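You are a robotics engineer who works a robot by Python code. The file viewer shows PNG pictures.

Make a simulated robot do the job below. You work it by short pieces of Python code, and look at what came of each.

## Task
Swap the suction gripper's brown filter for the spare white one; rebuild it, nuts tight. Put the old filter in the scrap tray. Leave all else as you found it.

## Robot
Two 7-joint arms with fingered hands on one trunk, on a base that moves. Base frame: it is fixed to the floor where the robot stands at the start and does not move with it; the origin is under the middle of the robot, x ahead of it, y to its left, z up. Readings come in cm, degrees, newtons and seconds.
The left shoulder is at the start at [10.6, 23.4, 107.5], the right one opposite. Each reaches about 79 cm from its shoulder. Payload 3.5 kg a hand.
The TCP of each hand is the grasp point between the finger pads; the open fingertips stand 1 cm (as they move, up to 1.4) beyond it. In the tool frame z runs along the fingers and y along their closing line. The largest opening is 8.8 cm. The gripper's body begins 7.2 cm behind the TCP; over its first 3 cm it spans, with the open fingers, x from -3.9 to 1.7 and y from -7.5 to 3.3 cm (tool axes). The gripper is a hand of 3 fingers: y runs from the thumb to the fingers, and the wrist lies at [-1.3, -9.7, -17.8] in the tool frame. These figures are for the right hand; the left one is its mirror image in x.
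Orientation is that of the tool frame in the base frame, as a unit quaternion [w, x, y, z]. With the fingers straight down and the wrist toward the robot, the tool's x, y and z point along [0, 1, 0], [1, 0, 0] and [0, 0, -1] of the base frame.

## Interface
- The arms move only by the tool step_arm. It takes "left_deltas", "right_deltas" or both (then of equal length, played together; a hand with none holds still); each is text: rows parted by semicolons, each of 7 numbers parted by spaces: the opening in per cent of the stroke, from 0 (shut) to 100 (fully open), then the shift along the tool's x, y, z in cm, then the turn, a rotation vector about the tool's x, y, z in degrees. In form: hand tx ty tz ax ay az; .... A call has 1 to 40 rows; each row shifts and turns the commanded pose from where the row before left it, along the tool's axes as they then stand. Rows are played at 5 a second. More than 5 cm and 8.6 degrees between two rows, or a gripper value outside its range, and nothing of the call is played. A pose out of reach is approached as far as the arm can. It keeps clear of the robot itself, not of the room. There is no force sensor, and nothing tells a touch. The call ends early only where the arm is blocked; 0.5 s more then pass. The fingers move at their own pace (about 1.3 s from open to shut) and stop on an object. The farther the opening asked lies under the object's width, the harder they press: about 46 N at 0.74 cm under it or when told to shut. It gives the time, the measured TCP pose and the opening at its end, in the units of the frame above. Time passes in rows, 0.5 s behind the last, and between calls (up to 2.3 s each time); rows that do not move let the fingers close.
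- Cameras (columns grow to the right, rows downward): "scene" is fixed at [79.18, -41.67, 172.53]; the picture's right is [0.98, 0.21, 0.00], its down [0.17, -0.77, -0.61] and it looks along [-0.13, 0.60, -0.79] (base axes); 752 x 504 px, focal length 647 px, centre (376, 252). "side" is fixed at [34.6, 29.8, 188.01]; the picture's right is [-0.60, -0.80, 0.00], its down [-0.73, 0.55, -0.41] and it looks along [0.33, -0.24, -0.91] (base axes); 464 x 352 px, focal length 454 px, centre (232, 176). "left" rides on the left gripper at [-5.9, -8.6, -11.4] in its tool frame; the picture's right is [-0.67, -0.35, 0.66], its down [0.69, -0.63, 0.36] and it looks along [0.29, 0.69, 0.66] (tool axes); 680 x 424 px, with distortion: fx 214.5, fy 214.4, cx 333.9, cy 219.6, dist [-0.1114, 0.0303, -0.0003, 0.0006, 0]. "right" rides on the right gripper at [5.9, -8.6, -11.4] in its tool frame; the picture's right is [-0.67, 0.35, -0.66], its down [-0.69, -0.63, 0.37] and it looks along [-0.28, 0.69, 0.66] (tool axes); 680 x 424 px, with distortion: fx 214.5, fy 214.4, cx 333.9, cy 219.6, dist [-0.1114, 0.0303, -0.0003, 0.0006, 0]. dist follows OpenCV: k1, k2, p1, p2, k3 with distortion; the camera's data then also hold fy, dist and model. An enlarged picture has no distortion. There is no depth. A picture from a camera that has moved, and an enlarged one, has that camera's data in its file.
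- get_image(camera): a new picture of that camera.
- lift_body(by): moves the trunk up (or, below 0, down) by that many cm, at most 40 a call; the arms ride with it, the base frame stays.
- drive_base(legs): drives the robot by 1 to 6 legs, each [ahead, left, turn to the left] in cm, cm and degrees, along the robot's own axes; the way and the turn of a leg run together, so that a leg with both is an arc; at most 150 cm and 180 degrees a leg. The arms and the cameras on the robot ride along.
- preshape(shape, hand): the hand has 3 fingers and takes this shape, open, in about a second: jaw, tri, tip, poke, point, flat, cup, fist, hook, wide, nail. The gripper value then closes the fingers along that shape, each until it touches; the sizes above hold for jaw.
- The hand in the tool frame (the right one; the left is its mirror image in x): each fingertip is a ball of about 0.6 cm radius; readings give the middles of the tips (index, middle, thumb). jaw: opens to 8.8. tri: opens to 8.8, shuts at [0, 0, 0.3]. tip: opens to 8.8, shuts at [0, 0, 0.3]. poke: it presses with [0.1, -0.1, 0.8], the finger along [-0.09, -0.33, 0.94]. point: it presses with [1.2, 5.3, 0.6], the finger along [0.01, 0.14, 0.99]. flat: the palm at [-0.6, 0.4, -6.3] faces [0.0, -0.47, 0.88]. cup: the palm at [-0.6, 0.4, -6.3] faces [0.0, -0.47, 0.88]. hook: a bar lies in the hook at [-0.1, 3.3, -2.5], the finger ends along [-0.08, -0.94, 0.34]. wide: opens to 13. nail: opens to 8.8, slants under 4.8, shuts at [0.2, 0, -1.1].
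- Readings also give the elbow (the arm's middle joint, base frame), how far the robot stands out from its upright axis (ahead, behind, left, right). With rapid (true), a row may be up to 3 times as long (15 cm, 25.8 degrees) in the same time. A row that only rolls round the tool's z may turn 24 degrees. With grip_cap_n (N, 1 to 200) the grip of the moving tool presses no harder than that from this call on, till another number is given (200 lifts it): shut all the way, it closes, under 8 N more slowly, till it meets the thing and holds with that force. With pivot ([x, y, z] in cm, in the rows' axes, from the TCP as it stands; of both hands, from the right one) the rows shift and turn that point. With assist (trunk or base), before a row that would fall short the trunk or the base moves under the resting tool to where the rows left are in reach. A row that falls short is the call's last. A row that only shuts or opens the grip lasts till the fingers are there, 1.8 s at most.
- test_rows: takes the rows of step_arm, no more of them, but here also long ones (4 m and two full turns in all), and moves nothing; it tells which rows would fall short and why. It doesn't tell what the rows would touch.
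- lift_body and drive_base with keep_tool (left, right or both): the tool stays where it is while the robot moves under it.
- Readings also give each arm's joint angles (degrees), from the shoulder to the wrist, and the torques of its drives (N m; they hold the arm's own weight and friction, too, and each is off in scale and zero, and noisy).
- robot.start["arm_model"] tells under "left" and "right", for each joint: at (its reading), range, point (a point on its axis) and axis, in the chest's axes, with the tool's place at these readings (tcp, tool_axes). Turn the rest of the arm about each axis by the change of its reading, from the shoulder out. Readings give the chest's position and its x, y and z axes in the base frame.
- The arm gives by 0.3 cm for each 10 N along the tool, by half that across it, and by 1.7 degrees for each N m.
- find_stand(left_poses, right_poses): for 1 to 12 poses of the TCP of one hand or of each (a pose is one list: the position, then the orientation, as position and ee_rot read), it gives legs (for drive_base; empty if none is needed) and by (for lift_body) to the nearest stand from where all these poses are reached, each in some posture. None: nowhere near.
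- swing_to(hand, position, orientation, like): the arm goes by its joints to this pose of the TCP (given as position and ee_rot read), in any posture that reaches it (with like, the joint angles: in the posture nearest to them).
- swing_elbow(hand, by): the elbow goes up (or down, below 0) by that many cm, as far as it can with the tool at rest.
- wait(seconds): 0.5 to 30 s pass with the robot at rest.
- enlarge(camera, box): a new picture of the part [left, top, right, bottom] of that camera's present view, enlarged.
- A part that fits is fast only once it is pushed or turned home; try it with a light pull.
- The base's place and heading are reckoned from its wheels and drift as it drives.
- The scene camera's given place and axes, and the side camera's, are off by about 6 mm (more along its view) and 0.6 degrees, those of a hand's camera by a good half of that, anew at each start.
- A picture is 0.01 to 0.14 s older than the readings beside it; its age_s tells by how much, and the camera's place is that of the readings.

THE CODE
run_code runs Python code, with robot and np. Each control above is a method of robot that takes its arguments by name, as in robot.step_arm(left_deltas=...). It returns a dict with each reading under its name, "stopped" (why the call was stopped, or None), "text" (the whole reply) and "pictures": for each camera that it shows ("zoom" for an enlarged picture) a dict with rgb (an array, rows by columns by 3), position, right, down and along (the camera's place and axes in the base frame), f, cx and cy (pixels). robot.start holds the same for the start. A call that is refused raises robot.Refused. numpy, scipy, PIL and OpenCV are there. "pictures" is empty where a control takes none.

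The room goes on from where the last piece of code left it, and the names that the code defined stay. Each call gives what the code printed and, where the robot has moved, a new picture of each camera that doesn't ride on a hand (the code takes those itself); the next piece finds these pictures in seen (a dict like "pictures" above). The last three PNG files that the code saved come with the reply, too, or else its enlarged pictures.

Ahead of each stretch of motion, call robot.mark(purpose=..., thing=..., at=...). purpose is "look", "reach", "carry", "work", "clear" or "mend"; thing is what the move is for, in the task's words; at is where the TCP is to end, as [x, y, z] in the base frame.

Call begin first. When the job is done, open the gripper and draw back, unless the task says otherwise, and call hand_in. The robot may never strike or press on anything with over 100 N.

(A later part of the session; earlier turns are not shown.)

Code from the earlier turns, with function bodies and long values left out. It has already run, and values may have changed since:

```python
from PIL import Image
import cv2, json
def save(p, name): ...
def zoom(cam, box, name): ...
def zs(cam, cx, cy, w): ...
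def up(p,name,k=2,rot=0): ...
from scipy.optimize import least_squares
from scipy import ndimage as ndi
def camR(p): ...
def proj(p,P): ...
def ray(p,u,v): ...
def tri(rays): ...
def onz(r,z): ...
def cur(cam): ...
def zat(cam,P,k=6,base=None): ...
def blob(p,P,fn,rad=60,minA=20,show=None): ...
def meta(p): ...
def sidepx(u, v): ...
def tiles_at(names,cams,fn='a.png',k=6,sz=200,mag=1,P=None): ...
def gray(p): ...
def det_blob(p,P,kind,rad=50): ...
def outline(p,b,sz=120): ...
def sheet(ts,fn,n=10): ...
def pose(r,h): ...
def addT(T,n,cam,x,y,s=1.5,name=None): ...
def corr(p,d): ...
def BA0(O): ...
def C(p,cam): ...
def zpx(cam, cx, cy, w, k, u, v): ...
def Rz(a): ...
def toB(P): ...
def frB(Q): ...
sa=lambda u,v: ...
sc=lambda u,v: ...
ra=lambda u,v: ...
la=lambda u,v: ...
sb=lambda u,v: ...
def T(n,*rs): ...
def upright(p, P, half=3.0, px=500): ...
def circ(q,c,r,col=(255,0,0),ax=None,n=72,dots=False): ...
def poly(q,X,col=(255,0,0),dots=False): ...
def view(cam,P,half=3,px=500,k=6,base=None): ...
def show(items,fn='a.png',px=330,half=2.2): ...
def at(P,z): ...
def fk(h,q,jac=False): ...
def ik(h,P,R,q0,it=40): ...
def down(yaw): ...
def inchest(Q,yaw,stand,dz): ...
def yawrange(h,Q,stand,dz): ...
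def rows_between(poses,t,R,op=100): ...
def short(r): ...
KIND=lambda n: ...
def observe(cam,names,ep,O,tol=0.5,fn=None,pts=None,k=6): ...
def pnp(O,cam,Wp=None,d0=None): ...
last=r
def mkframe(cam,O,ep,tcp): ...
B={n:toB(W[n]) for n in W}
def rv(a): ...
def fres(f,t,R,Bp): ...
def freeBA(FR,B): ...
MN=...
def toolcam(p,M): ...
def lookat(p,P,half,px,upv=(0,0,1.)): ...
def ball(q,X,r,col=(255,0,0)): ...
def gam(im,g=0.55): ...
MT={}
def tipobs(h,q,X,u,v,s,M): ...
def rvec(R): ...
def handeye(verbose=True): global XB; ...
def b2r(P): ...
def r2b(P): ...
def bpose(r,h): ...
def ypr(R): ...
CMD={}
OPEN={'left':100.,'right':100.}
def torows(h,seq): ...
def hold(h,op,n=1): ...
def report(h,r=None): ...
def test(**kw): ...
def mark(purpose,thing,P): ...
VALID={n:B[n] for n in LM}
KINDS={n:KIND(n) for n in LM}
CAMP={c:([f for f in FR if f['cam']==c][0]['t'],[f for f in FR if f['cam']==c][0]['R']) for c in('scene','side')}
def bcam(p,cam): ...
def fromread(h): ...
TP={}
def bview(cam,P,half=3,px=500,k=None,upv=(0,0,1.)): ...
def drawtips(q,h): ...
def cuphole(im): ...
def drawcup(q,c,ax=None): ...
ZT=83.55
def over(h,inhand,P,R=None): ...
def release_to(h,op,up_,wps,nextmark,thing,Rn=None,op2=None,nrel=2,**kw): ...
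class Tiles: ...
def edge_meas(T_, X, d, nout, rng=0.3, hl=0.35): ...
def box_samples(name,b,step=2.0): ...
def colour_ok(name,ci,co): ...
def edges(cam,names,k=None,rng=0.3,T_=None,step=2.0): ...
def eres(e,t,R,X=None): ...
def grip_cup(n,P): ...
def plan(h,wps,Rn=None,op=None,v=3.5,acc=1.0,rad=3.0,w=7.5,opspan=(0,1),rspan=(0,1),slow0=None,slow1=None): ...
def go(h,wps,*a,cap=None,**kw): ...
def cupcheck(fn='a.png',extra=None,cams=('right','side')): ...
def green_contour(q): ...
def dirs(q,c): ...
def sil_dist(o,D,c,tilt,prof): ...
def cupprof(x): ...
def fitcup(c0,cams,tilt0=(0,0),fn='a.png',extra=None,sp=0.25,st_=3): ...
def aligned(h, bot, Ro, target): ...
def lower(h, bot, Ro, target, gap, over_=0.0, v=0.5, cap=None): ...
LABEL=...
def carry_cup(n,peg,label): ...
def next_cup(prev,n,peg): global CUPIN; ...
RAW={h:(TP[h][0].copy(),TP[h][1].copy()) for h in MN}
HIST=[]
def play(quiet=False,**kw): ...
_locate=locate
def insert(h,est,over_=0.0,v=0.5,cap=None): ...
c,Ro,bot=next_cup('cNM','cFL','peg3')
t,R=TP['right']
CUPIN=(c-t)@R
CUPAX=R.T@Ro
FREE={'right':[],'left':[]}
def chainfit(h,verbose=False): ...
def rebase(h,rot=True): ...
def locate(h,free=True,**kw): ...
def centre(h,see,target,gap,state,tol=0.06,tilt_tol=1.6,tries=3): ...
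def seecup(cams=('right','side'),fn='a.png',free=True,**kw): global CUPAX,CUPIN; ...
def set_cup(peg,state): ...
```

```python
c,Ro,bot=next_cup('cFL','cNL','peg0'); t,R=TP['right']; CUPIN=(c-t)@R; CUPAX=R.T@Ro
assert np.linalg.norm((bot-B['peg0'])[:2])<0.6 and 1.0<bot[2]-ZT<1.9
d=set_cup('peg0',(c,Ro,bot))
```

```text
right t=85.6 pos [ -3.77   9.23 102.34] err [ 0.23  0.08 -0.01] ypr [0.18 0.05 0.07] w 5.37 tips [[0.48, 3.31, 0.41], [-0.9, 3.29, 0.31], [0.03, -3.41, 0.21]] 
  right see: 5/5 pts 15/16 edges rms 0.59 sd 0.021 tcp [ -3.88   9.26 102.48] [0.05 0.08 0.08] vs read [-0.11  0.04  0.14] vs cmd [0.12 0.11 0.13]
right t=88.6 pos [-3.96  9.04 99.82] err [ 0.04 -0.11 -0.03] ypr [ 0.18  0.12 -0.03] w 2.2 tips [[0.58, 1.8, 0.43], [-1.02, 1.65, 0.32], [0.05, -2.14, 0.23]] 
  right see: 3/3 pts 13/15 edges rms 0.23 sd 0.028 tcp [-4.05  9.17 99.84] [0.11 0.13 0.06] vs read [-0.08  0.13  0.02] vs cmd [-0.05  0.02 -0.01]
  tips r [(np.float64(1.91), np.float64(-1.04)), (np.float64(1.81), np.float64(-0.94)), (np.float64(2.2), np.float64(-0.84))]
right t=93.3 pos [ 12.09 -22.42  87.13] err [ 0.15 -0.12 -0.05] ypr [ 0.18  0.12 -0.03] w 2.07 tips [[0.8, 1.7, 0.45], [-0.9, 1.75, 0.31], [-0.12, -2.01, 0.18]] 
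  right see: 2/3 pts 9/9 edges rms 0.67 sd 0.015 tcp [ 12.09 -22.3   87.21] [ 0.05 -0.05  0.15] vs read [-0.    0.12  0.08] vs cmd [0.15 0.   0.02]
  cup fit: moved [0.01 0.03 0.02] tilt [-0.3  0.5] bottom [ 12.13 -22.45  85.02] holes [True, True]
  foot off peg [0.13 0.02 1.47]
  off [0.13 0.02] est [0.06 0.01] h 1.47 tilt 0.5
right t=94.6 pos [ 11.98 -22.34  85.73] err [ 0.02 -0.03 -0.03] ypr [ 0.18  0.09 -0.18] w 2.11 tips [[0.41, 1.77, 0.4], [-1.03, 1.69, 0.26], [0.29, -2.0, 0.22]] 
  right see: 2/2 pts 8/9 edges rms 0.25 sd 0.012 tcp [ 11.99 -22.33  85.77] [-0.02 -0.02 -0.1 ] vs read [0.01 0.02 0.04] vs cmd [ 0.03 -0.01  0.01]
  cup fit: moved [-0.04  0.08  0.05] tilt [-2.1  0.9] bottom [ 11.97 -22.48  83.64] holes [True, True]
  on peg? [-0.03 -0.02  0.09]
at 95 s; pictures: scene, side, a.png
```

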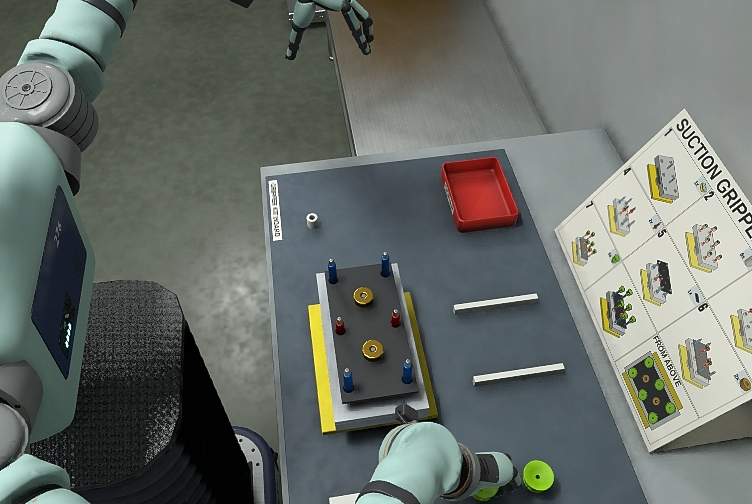

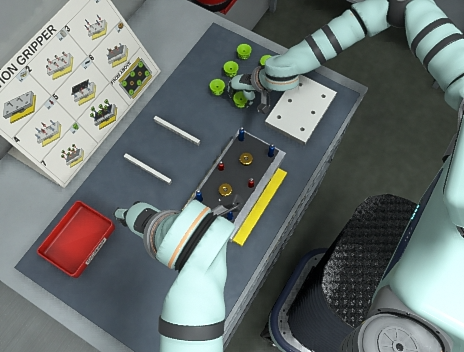

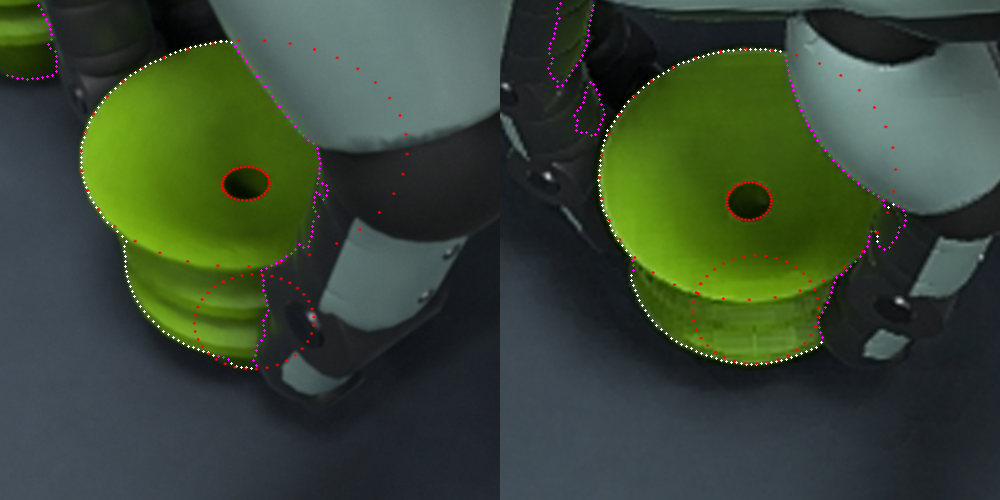

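```python
t,R=TP['right']; P=t+R@[0,0.5,-2.5]
QS={}
for cam in('right','side','scene'):
    QS[cam]=bview(cam,P,6,600); QS[cam]['rgb']=gam(QS[cam]['rgb'],0.6)
Image.fromarray(np.hstack([QS[c]['rgb'] for c in QS])).save('a.png')
ims=[]
for cam,n in(('scene','cNL'),('scene','cNM'),('side','cFR'),('side','cFM')):
    c=B[n]; q=bview(cam,c-[0,0,3],2.2,400)
    circ(q,c-[0,0,2.82],0.6,dots=True,n=30); circ(q,c-[0,0,2.0],0.4,dots=True,n=24,col=(0,255,255)); circ(q,c-[0,0,1.75],0.25,dots=True,n=20,col=(255,255,0)); ims.append(q['rgb'])
Image.fromarray(np.hstack(ims)).save('b.png')
```

```text
at 95 s; pictures: a.png, b.png
```

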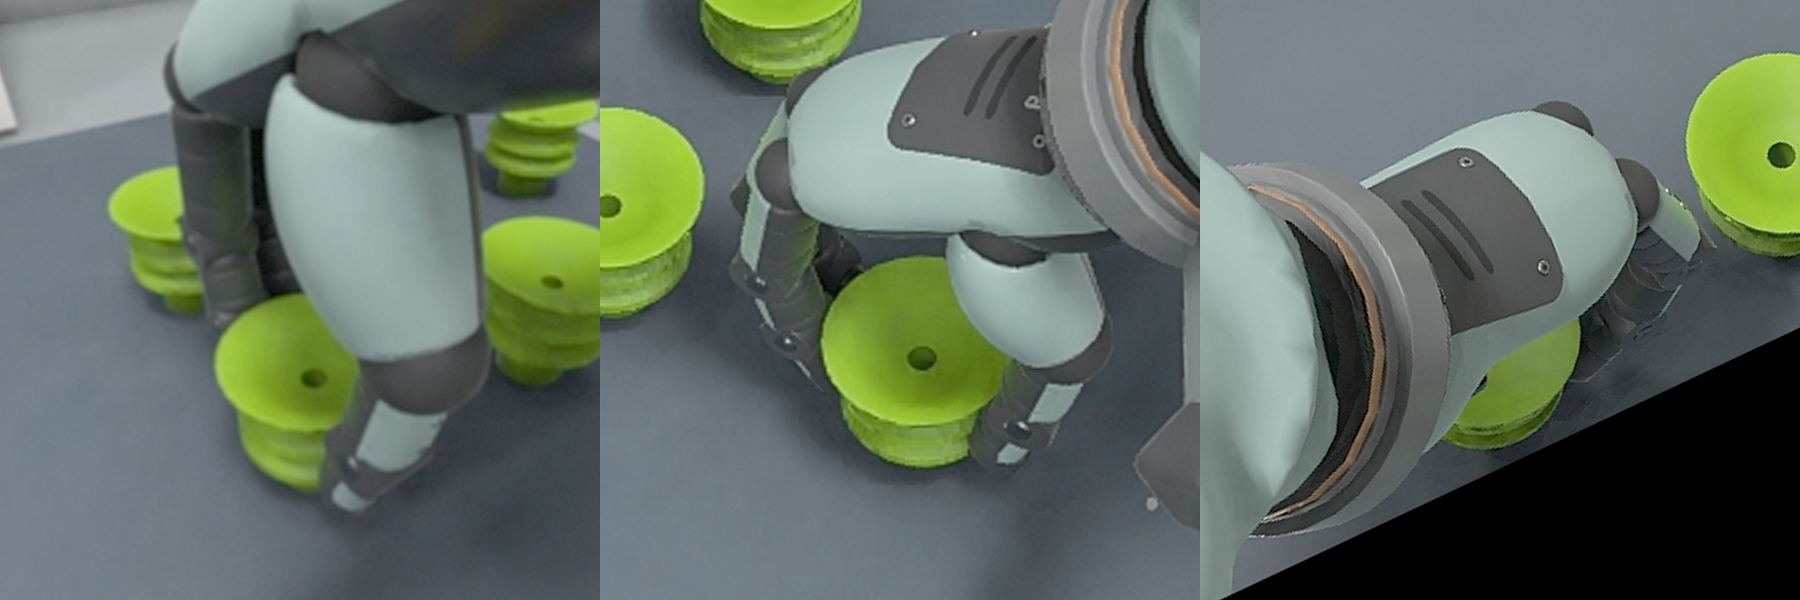

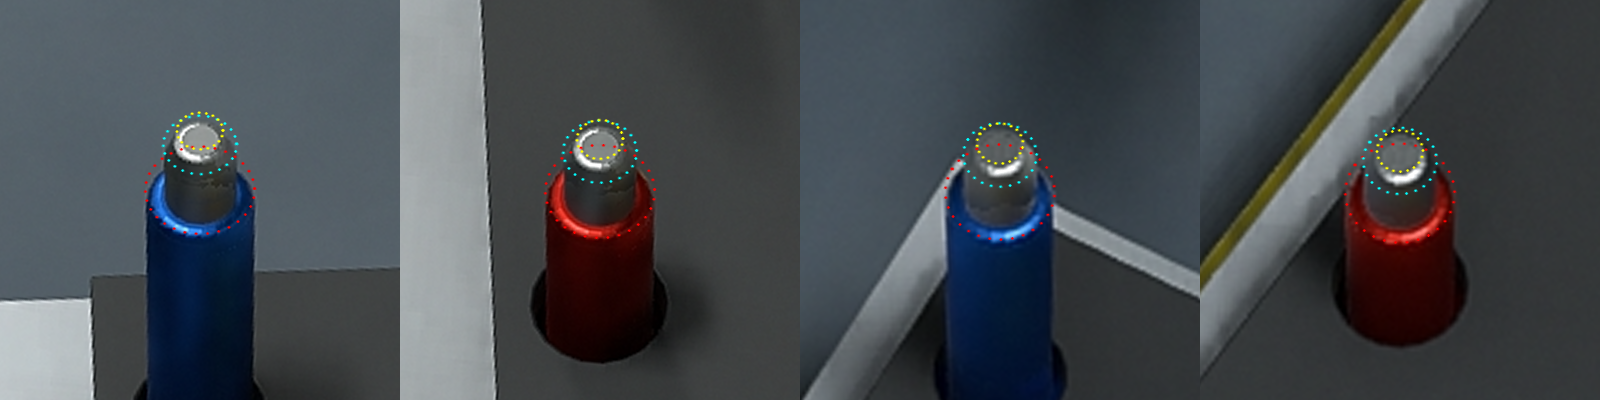

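```python
t,R=TP['right']
for n,a,b in[('idx PIP',(187,240),(160,284)),('idx DIP',(214,322),(190,343)),('th IP',(353,466),(418,430)),('th MCP',(422,360),(468,345)),('idx MCP',(195,80),(185,178))]:
    P,e=tri([ray(QS['right'],*a),ray(QS['side'],*b)]); print(n,((P-t)@R).round(2),e)
rebase('right')
def turnseq(h,P,y0,y1,op,dz=0,step=20,cen=(0,0,0)):
    # hand turns about the vertical through P; cen is that axis' place in the tool frame
    n=int(np.ceil(abs(y1-y0)/step))+2; out=[]
    ramp=np.minimum(1,np.minimum(np.arange(1,n+1),np.arange(n,0,-1))/2.5); f=np.cumsum(ramp)/ramp.sum()
    for g in f:
        R=down(y0+(y1-y0)*g); out.append((op,np.array(P,float)+[0,0,dz*g]-R@np.array(cen,float),R))
    return out
def testseq(h,seq):
    r=robot.test_rows(**{h+'_deltas':torows(h,seq)}); return r['text'].split('\n')[0][:300]
N=at(B['nR'],94.7)
for y0,y1 in((-15,165),(0,180),(-15,195)):
    seq=[(50,N+[0,0,8],down(y0)),(50,N,down(y0))]+turnseq('right',N,y0,y1,50)+turnseq('right',N,y1,y0,50); print(y0,y1,len(seq),testseq('right',seq[:40]))
CMD['left']=TP['left']
N=at(B['nL'],94.7)
for y0,y1 in((-135,15),(-165,15),(-180,0)):
    seq=[(50,N+[0,0,8],down(y1)),(50,N,down(y1))]+turnseq('left',N,y1,y0,50)+turnseq('left',N,y0,y1,50); print('left',y0,y1,testseq('left',seq[:40]))
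```

```text
idx PIP [ 1.35  2.95 -2.99] [0.008, 0.008]
idx DIP [ 1.15  2.4  -1.01] [0.002, 0.002]
th IP [ 0.78 -2.67 -1.24] [0.027, 0.027]
th MCP [ 0.28 -3.45 -4.22] [0.006, 0.006]
idx MCP [ 0.97  2.54 -6.49] [0.013, 0.013]
-15 165 24 every row is in reach
0 180 24 every row is in reach
-15 195 28 every row is in reach
left -135 15 every row is in reach
left -165 15 every row is in reach
left -180 0 every row is in reach
at 95 s; pictures: scene, side
```

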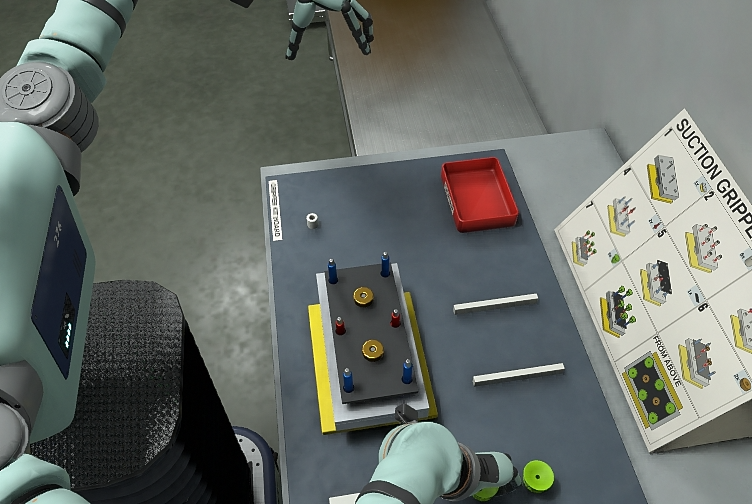

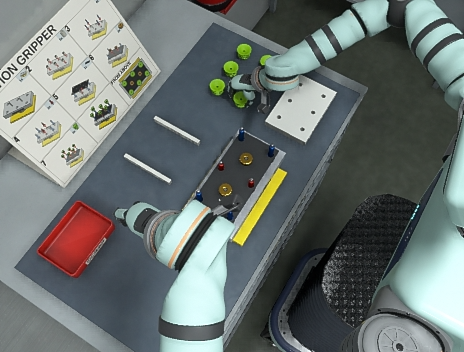

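```python
NC={'right':np.array([-0.12,-0.03,0]),'left':np.array([0.12,-0.03,0])}
G=at(B['nR'],94.68)-down(-10)@NC['right']
rebase('right'); t0=CMD['right'][0].copy()
release_to('right',62,9,[at([9,-16],102.5),at(G,103),G+[0,0,2.3]],('reach','right nut',G),LABEL['cNL'],down(-10),op2=45,rad=[5,6,3],v=4,opspan=(0.3,0.7),rspan=(0.25,0.75))
VALID['p0']=at(B['peg0'],ZT+2.8); KINDS['p0']='cup'
t,R=locate('right'); print(last['right_joint angles'])
def drawnut(q,c,top,n=12):
    circ(q,at(c,top),1.46,dots=True,n=36); circ(q,at(c,top-1.0),1.46,dots=True,n=36,col=(0,255,255)); circ(q,at(c,top),0.5,dots=True,n=20)
ims=[]
for cam,n in(('right','nR'),('right','nL'),('side','nR')):
    q=bview(cam,at(B[n],94.5),2.6,460); drawnut(q,B[n],94.9); drawtips(q,'right'); ims.append(gam(q['rgb'],.7))
Image.fromarray(np.hstack(ims)).save('a.png')
q=bview('scene',t+[0,0,1],7,600); drawtips(q,'right'); save(q,'b.png')
```

```text
right t=99.5 pos [-0.04 -4.5  96.9 ] err [-0.09 -0.12 -0.08] ypr [-10.04  -0.11   0.25] w 3.83 tips [[0.53, 2.59, 0.3], [-0.96, 2.64, 0.27], [0.06, -2.61, 0.31]] 
  right see: 3/3 pts 48/48 edges rms 0.45 sd 0.008 tcp [-0.03 -4.4  96.97] [-10.05  -0.07   0.43] vs read [0.01 0.11 0.07] vs cmd [-0.08 -0.01 -0.01]
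[103.4, 40.8, -94.2, 118.6, -152.7, 99.2, -94.8]
at 100 s; pictures: scene, side, a.png, b.png
```

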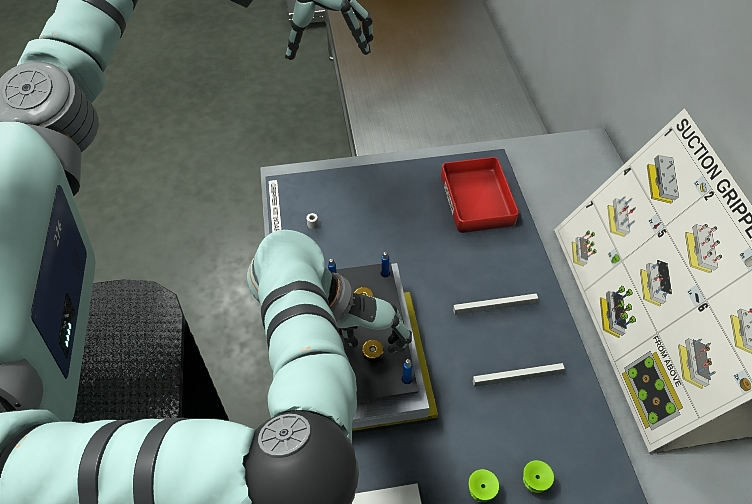

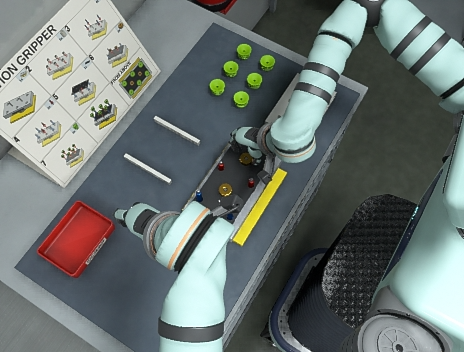

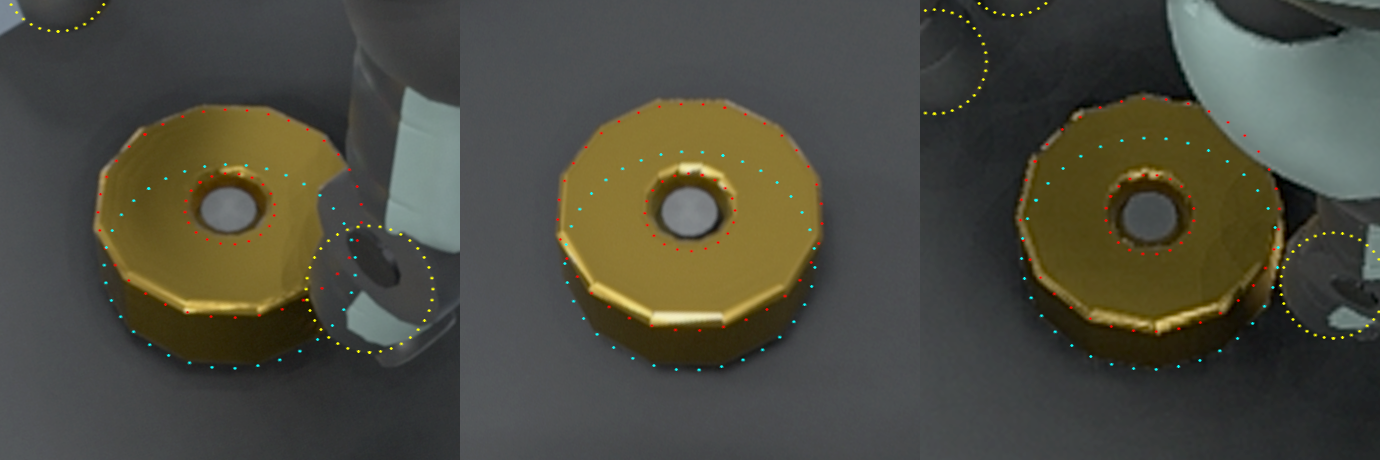

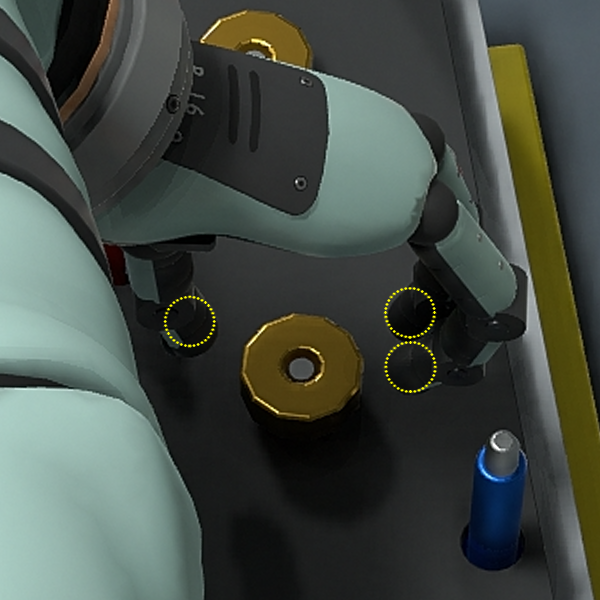

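```python
def mask_contour(g,thr,step=4,minlen=100):
    loc=ndi.maximum_filter(g,size=11); lo=ndi.minimum_filter(g,size=11)
    m=(g>np.maximum(thr,(loc+np.minimum(lo,thr))*0.5))|(lo>thr)
    m=ndi.binary_fill_holes(ndi.binary_opening(m,iterations=2)); H,Wd=m.shape
    cs=[c[:,0,:] for c in cv2.findContours(m.astype(np.uint8),cv2.RETR_EXTERNAL,cv2.CHAIN_APPROX_NONE)[0] if len(c)>minlen]
    if not cs: return np.zeros((0,2))
    c=np.vstack(cs).astype(float)+.5
    return c[(c.min(1)>3)&(c[:,0]<Wd-3)&(c[:,1]<H-3)][::step]
def gold(q):
    im=ndi.gaussian_filter(np.asarray(q['rgb']).astype(np.float32),(1.2,1.2,0))
    return np.clip(100*(im[...,0]-im[...,2])/(im[...,0]+im[...,2]+25)*(im[...,1]>0.5*im[...,0]),-5,22)
def nut_dist(o,D,c,tilt,phi,prof):
    Ro=rv(np.radians([tilt[0],tilt[1],0])); o=(o-c)@Ro; D=D@Ro; best=np.full(len(D),1e9)
    for r_,z in prof:
        X=o[:2]+D[:,:2]*((z-o[2])/D[:,2])[:,None]; rho=np.linalg.norm(X,axis=1); n=X/rho[:,None]
        a=np.radians((np.degrees(np.arctan2(X[:,1],X[:,0]))-phi)%30-15)
        k=np.abs(D[:,2])/np.sqrt(D[:,2]**2+(D[:,:2]*n).sum(1)**2); best=np.minimum(best,(rho*np.cos(a)-r_*0.9659)*k)
    return best
NP_=[(1.42,0),(1.5,-.08),(1.5,-.35),(1.5,-.65),(1.5,-.95),(1.42,-1.03)]
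def fitnut(c0,cams,tilt0=(0,0),fn='a.png',sp=(0.2,0.2,0.3),st_=2.5,extra=None,quiet=False):
    data=[];qs=[]
    for cam in cams:
        q=bview(cam,c0-[0,0,.5],2.4,440); ct=mask_contour(gold(q),7); data.append((q['position'],dirs(q,ct))); qs.append((q,ct))
    def res(x): return np.concatenate([nut_dist(o,D,c0+x[:3],x[3:5],x[5],NP_)/0.02 for o,D in data]+[x[:3]/sp,(x[3:5]-tilt0)/st_])
    best=None
    for ph in(0,10,20):
        x=np.array([0,0,0,*tilt0,ph],float)
        for fs in(5,2,1): s=least_squares(res,x,loss='cauchy',f_scale=fs); x=s.x
        if best is None or s.cost<best.cost: best=s
    x=best.x; c=c0+x[:3]; Ro=rv(np.radians([x[3],x[4],0])); ims=[]; cnt=[]
    for (q,ct),(o,D) in zip(qs,data):
        q['rgb']=gam(q['rgb'],.7); e=np.abs(nut_dist(o,D,c,x[3:5],x[5],NP_)); cnt.append(int((e<0.04).sum()))
        for a,b in zip(ct,e): cv2.circle(q['rgb'],(int(a[0]),int(a[1])),1,(255,255,255) if b<0.04 else (255,0,255),-1)
        tt=np.linspace(0,2*np.pi,25); poly(q,c+np.stack([.5*np.cos(tt),.5*np.sin(tt),0*tt],1)@Ro.T,dots=True)
        if extra: extra(q)
        ims.append(q['rgb'])
    Image.fromarray(np.hstack(ims)).save(fn)
    if not quiet: print('  nut fit: top',c.round(3),'tilt',x[3:5].round(1),'angle %.1f'%(x[5]%30),cnt)
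    return c,Ro,x[5]%30
NUT0={}
NUT0['nL']=fitnut(at(B['nL'],94.95),('right','side'),fn='b.png'); NUT0['nR']=fitnut(at(B['nR'],94.95),('right','side','scene'),fn='c.png')
rebase('right'); G=at(B['nR'],94.72)-down(-10)@NC['right']
play(right=plan('right',[G],down(-10),v=1.2,acc=0.6)+[(0,G,down(-10))],grip_cap_n=46)
t,R=locate('right',free=False); print([(np.hypot(*(t+R@np.array(T_)-B['nR'])[:2]).round(2),(t+R@np.array(T_))[2].round(2)) for T_ in last['right_fingertips']])
_=fitnut(NUT0['nR'][0],('right','side','scene'))
```

```text
nut fit: top [-0.026  4.494 95.07 ] tilt [ 0.8 -2.5] angle 1.4 [200, 144]
  nut fit: top [-0.021 -4.418 95.052] tilt [-4.8 -1.5] angle 29.8 [159, 115, 163]
right t=101.9 pos [-0.08 -4.53 94.66] err [-0.13 -0.14 -0.06] ypr [-9.88 -0.2   0.18] w 1.95 tips [[0.53, 1.5, 0.29], [-0.95, 1.37, 0.29], [-0.05, -1.85, 0.32]] 
  right see: 3/3 pts 43/43 edges rms 0.54 sd 0.006 tcp [ 0.1  -4.45 94.66] [-9.99 -0.09  0.38] vs read [ 0.18  0.08 -0.01] vs cmd [ 0.05 -0.07 -0.06]
[(np.float64(1.69), np.float64(94.36)), (np.float64(1.71), np.float64(94.36)), (np.float64(1.76), np.float64(94.35))]
  nut fit: top [-0.022 -4.427 95.041] tilt [-3.9 -1.7] angle 29.1 [123, 120, 137]
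at 102 s; pictures: scene, side, b.png, c.png, a.png
```

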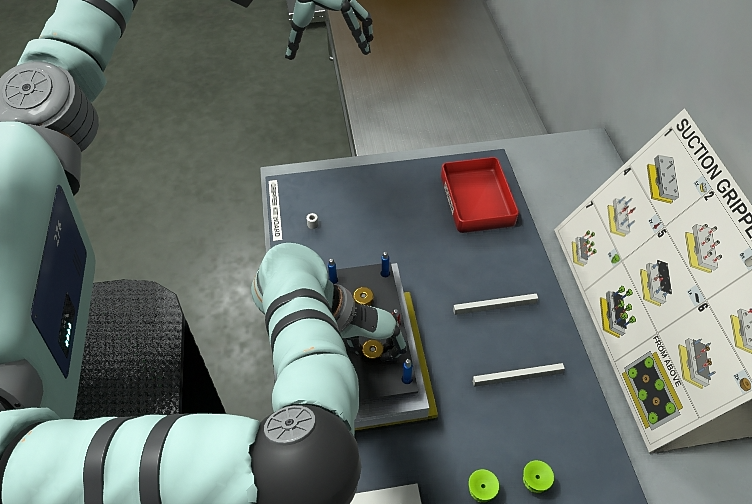

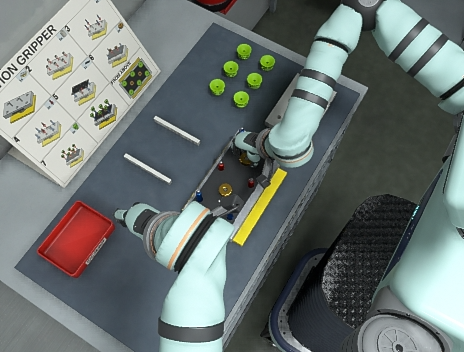

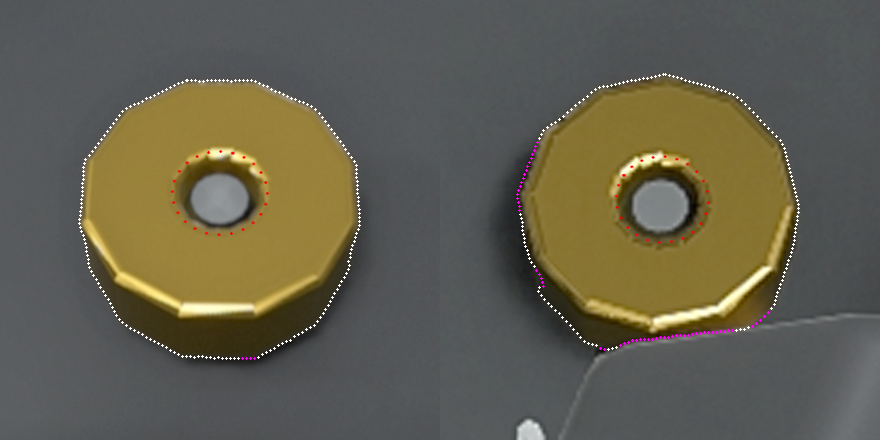

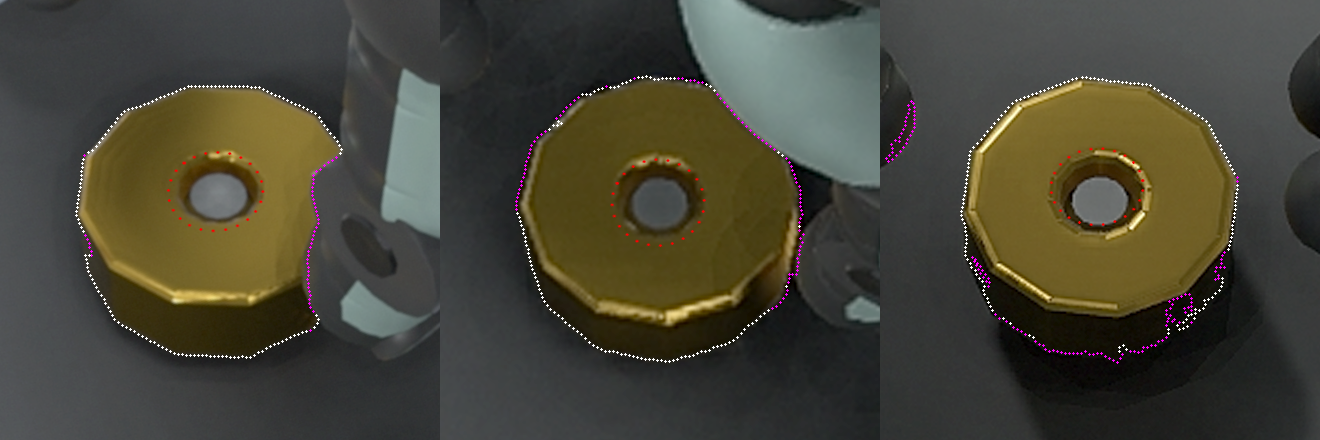

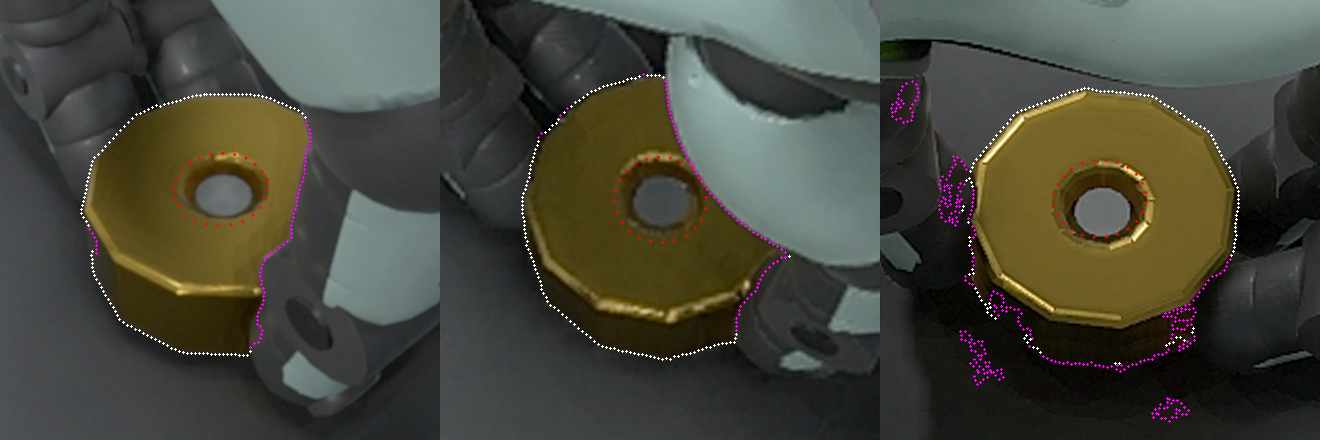

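```python
data=[]
for cam,n in(('right','nR'),('right','nL'),('side','nR'),('side','nL'),('scene','nR')):
    q=bview(cam,at(B[n],94.5),2.4,440); data.append((q['position'],dirs(q,mask_contour(gold(q),7)),n))
def nprof(r_,H): return [(r_-.08,0),(r_,-.08),(r_,-H/3),(r_,-2*H/3),(r_,-H+.08),(r_-.08,-H)]
s=least_squares(lambda x:np.concatenate([nut_dist(o,D,at(B[n],x[0]),(0,0),x[3+(n=='nL')],nprof(x[1],x[2]))/0.02 for o,D,n in data]),[95,1.5,1.1,0,1],loss='cauchy'); print(s.x)
NP_=nprof(s.x[1],s.x[2]); NTOP=s.x[0]; NH=s.x[2]
_=fitnut(at(B['nR'],NTOP),('right','side','scene'),fn='b.png'); _=fitnut(at(B['nL'],NTOP),('right','side'),fn='b.png')
def turn(h,P,y0,y1,op,dz=0,step=12,pre=None,post=None,cap=None,quiet=False):
    global last
    cen=NC[h]; seq=(pre or [])+turnseq(h,P,y0,y1,op,dz,step,cen)+(post or [])
    t,R=CMD[h]; t=t+R@cen; rows=[]
    for o,Pn,Rn in seq:
        Pn=Pn+Rn@cen; d=R.T@(Pn-t); a=np.degrees(rvec(R.T@Rn)); rows.append('%.2f '%o+' '.join('%.4f'%x for x in np.concatenate([d,a]))); t,R=Pn,Rn
    r=robot.step_arm(**{h+'_deltas':'; '.join(rows)},pivot=[float(x) for x in cen],**({'grip_cap_n':cap} if cap else {})); last=r
    t0,R0=CMD[h]; o,t1,R1=seq[-1]; a,Ra=RAW[h]; RAW[h]=(a+Ra@R0.T@(t1-t0),Ra@R0.T@R1); CMD[h]=(t1.copy(),R1.copy()); OPEN[h]=o
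    if r['stopped'] or 'short' in r['text']: print(r['text']); raise RuntimeError('stopped')
    if not quiet: report(h)
    return r
mark('work','right nut',at(B['nR'],94.8))
r=turn('right',at(B['nR'],94.72),-10,170,0,dz=0.1); print(r['right_joint angles'],r['right_elbow'])
t,R=locate('right',free=False)
_=fitnut(at(B['nR'],NTOP+.1),('right','side'))
```

```text
[95.077  1.499  1.174  1.194  0.683]
  nut fit: top [ 0.013 -4.465 95.084] tilt [-2.4  1.6] angle 0.2 [125, 127, 157]
  nut fit: top [-0.006  4.49  95.071] tilt [ 0.7 -0.8] angle 1.0 [201, 156]
right t=106.3 pos [-0.16 -5.12 94.59] err [-0.11 -0.51 -0.23] ypr [170.6    0.54  -0.79] w 1.26 tips [[0.77, 1.08, 0.35], [-0.9, 1.68, 0.49], [-1.1, -1.62, 0.01]] 
[120.2, 18.0, -138.4, 67.2, -153.3, -96.0, -116.3] [64.16, -16.73, 128.45]
  right see: 0/0 pts 19/20 edges rms 0.41 sd 0.023 tcp [-0.01 -5.19 94.69] [170.47   0.49  -0.65] vs read [ 0.15 -0.06  0.1 ] vs cmd [ 0.04 -0.57 -0.13]
  nut fit: top [-0.    -4.505 95.103] tilt [-0.9  0.1] angle 29.6 [133, 128]
at 106 s; pictures: scene, side, b.png, a.png
```

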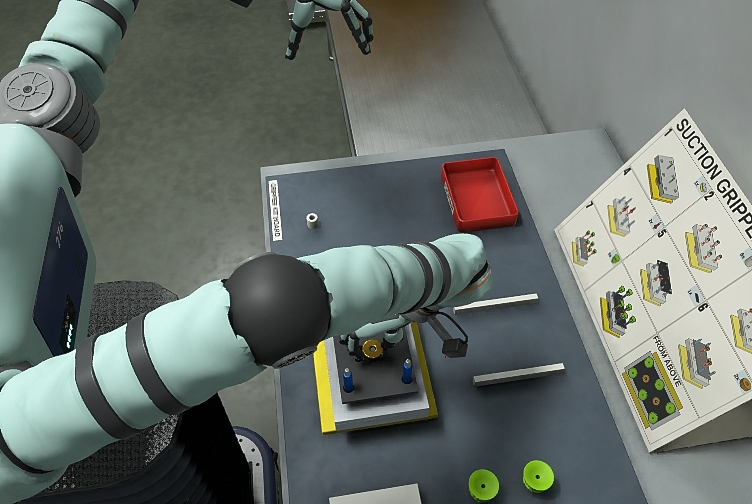

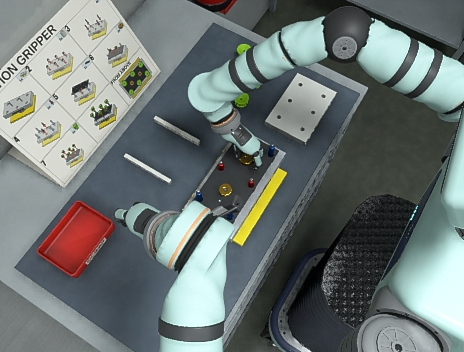

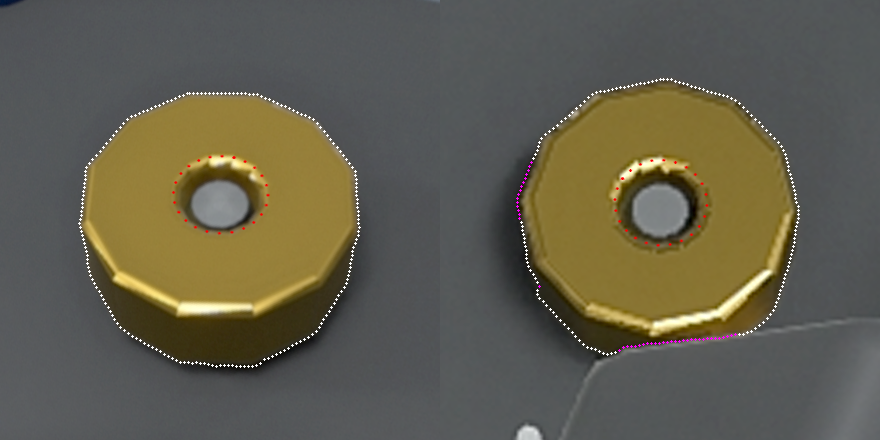

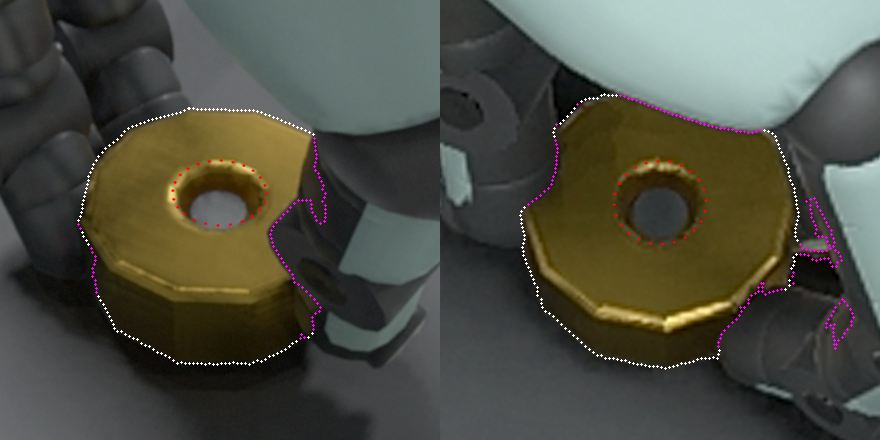

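```python
print(last['right_joint torques'])
ims=[]
for cam,n in(('scene','nR'),('side','nR'),('right','nR'),('side','nL')):
    q=bview(cam,at(B[n],94.9),1.7,400); q['rgb']=gam(q['rgb'],.7); circ(q,at(B[n],94.87),0.3,dots=True,n=20,col=(0,255,255)); circ(q,at(B[n],NTOP),0.5,dots=True,n=30); circ(q,at(B[n],NTOP-.08),1.47,dots=True,n=48); ims.append(q['rgb'])
Image.fromarray(np.hstack(ims)).save('a.png')
_=fitnut(at(B['nR'],NTOP+.1),('right','side','scene'),sp=(0.01,0.01,0.3),st_=0.1,fn='b.png')
q=bview('right',TP['right'][0],5,600); drawtips(q,'right'); q2=bview('scene',TP['right'][0],5,600); drawtips(q2,'right'); Image.fromarray(gam(np.hstack([q['rgb'],q2['rgb']]),.6)).save('c.png')
```

```text
[17.84, 8.32, 2.92, -8.65, 0.38, 0.99, -0.11]
  nut fit: top [-0.009 -4.497 95.116] tilt [0. 0.] angle 28.5 [123, 124, 139]
at 106 s; pictures: a.png, b.png, c.png
```

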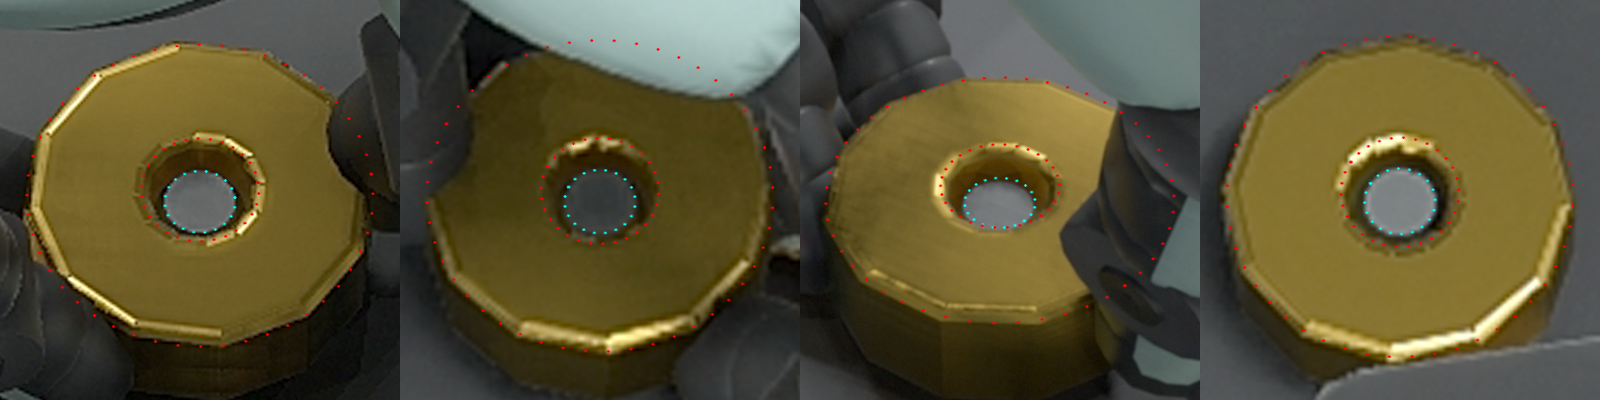

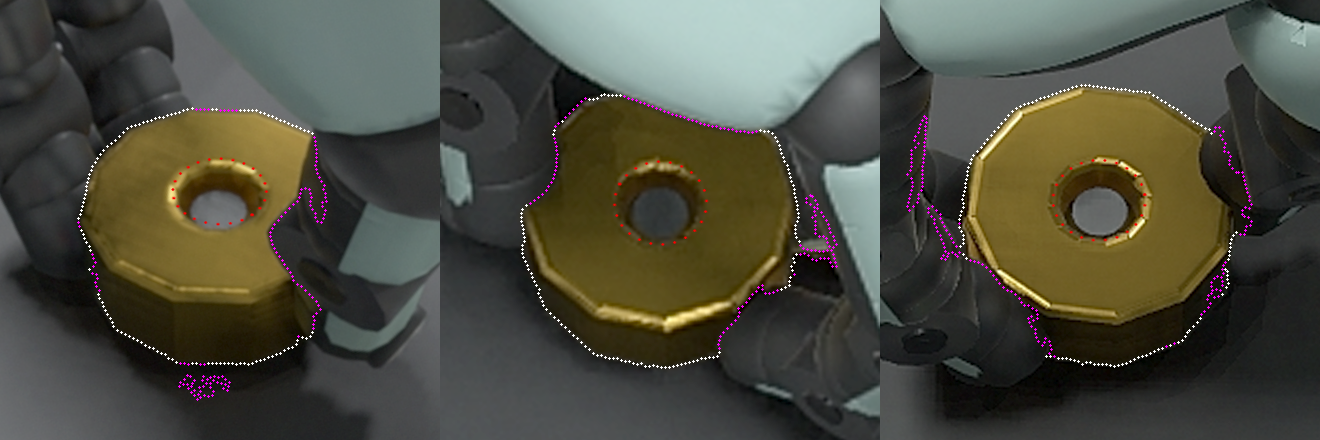

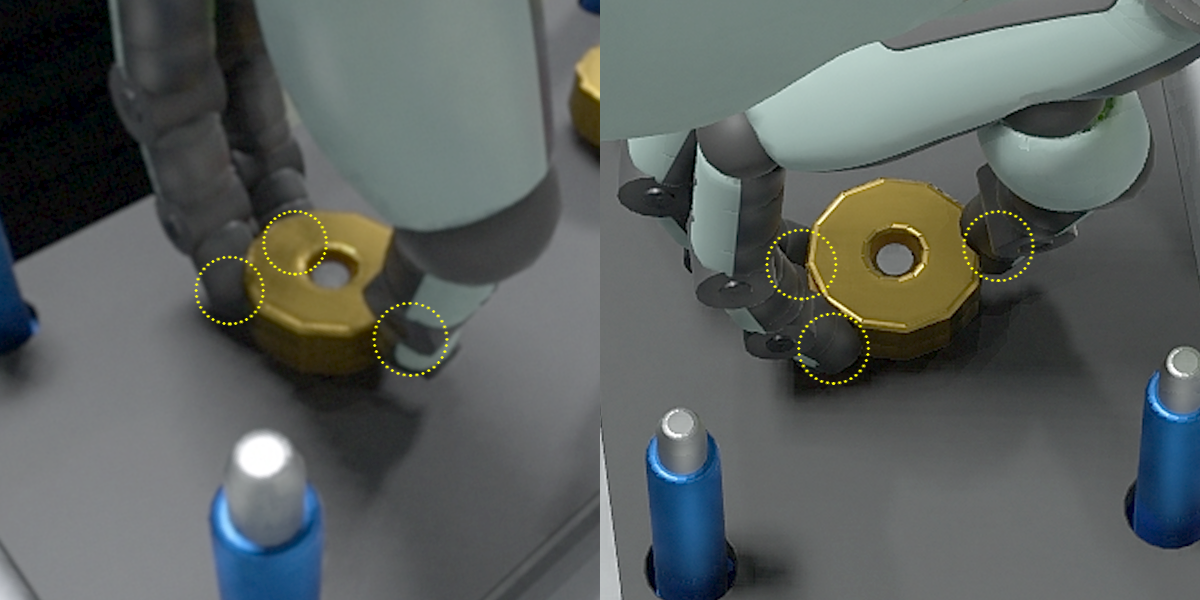

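```python
play(right=hold('right',44))
t,R=locate('right'); print(last['right_joint torques'])
_=fitnut(at(B['nR'],NTOP+.1),('right','side','scene'),sp=(0.01,0.01,0.3),st_=0.1,fn='b.png')
handeye(3)
```

```text
right t=107.7 pos [ 0.14 -4.69 94.89] err [ 0.19 -0.08  0.07] ypr [170.28   0.03  -0.17] w 4.07 tips [[0.48, 2.62, 0.29], [-0.85, 2.65, 0.33], [-0.05, -2.58, 0.24]] 
  right see: 0/0 pts 19/20 edges rms 0.24 sd 0.025 tcp [ 0.19 -4.85 94.94] [170.1    0.04  -0.11] vs read [ 0.05 -0.16  0.04] vs cmd [ 0.24 -0.24  0.12]
[14.03, 7.54, 1.42, -4.84, 0.03, -0.11, 0.03]
  nut fit: top [ 0.018 -4.492 95.122] tilt [-0.   1.9] angle 23.6 [117, 118, 191]
bench [ 0.203 -0.337 -0.223 -0.069  0.    -0.386] +- [0.038 0.045 0.045 0.021 0.022 0.031]
ep0 [0.06  0.168 0.247]
left [ 0.155  0.133  0.173 -0.183 -0.034  0.153] +- [0.029 0.031 0.047 0.045 0.043 0.047]
right [-0.541 -0.108  0.432  0.187  0.117  0.448] +- [0.017 0.017 0.045 0.026 0.024 0.032]
right [ 0.15  0.05 -0.05] [ 0.09  0.22 -0.03] [ 0. -0.  0.] [ 0.03  0.17 -0.02]
right [0.02 0.01 0.06] [-0.04 -0.01 -0.05] [0.11 0.09 0.04] [-0.08 -0.02 -0.05]
right [-0.03 -0.11  0.  ] [-0.11  0.06 -0.1 ] [-0.05 -0.   -0.05] [-0.04  0.06 -0.08]
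at 108 s; pictures: scene, side, b.png
```

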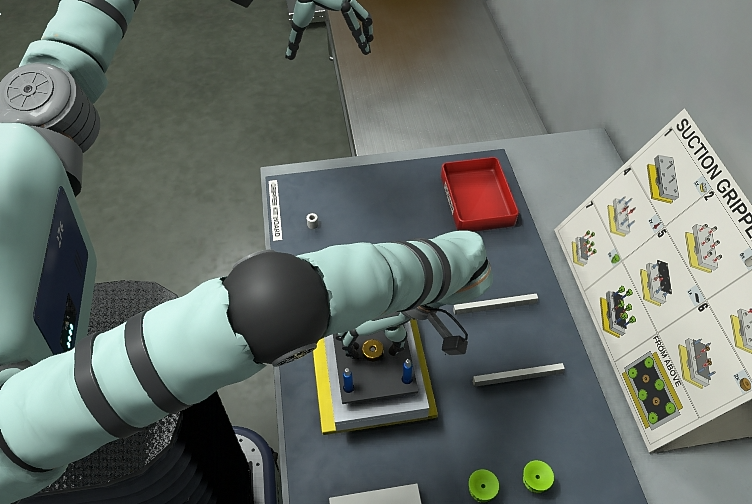

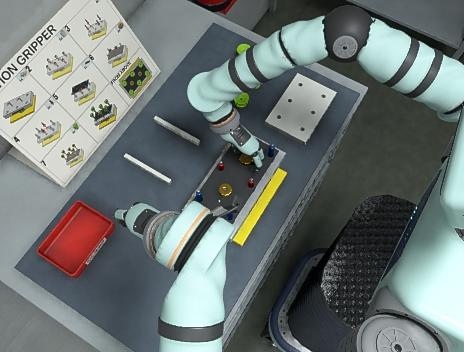

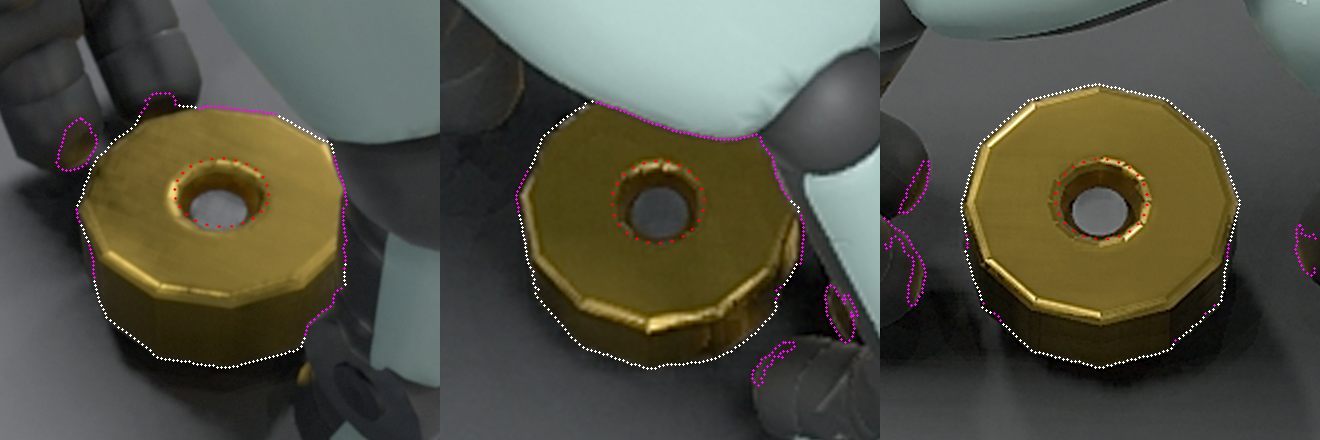

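```python
def remount(h,Mold):
    def cv(tp):
        t,R=tp; Rc=R@Mold[1]; tc=t+R@Mold[0]; Rn=Rc@MT[h][1].T; return tc-Rn@MT[h][0],Rn
    FREE[h]=[(a,cv(b)) for a,b in FREE[h]]; TP[h]=cv(TP[h])
def mount_of(h):
    t,R=TP[h]; return (CAMP[h][0]-t)@R,R.T@CAMP[h][1]
Mo={h:mount_of(h) for h in MN}; print({h:MT[h][0]-Mo[h][0] for h in MN})
for h in MN: remount(h,Mo[h])
GOFF=np.array([0.05,0.12,-0.72])
chainfit('right',True); rebase('right'); print(CMD['right'][0]+CMD['right'][1]@NC['right'],ypr(CMD['right'][1]))
NZ=94.78
r=turn('right',at(B['nR'],NZ),170,-10,44,step=20)
t,R=locate('right')
_=fitnut(at(B['nR'],NTOP+.1),('right','side','scene'),sp=(0.01,0.01,0.3),st_=0.1,fn='b.png')
print('axis off',(t+R@NC['right']-at(B['nR'],NZ)).round(2))
```

```text
{'right': array([ 0.087, -0.044, -0.085]), 'left': array([ 0.01 , -0.066, -0.086])}
[ 0.297 -0.251  0.305] [ 0.368  0.359 -0.153]
[[ 0.11 -0.04  0.09]
 [ 0.12 -0.05  0.18]
 [ 0.1  -0.02  0.2 ]
 [-0.02  0.    0.13]
 [ 0.   -0.04  0.15]
 [ 0.03 -0.08  0.04]
 [ 0.17 -0.09 -0.01]
 [ 0.21 -0.04  0.05]
 [ 0.11 -0.15  0.15]
 [ 0.07 -0.11  0.11]
 [-0.05 -0.19  0.01]
 [ 0.14 -0.11  0.08]
 [-0.02 -0.08  0.05]
 [ 0.14 -0.06  0.12]
 [-0.02  0.02 -0.03]]
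[ 0.162 -4.644 94.831] [170.    -0.01   0.02]
right t=110.4 pos [-0.04 -4.34 94.63] err [-0.09  0.05 -0.15] ypr [-9.97 -0.06  0.35] w 3.97 tips [[0.48, 2.62, 0.29], [-0.9, 2.52, 0.36], [0.01, -2.54, 0.23]] 
  right see: 2/2 pts 48/48 edges rms 0.52 sd 0.007 tcp [-0.04 -4.41 94.7 ] [-10.09  -0.05   0.39] vs read [-0.   -0.07  0.07] vs cmd [-0.09 -0.02 -0.08]
  nut fit: top [ 0.01  -4.465 95.155] tilt [-1.9 -0. ] angle 23.3 [150, 133, 177]
axis off [-0.09 -0.02 -0.08]
at 110 s; pictures: scene, side, b.png
```

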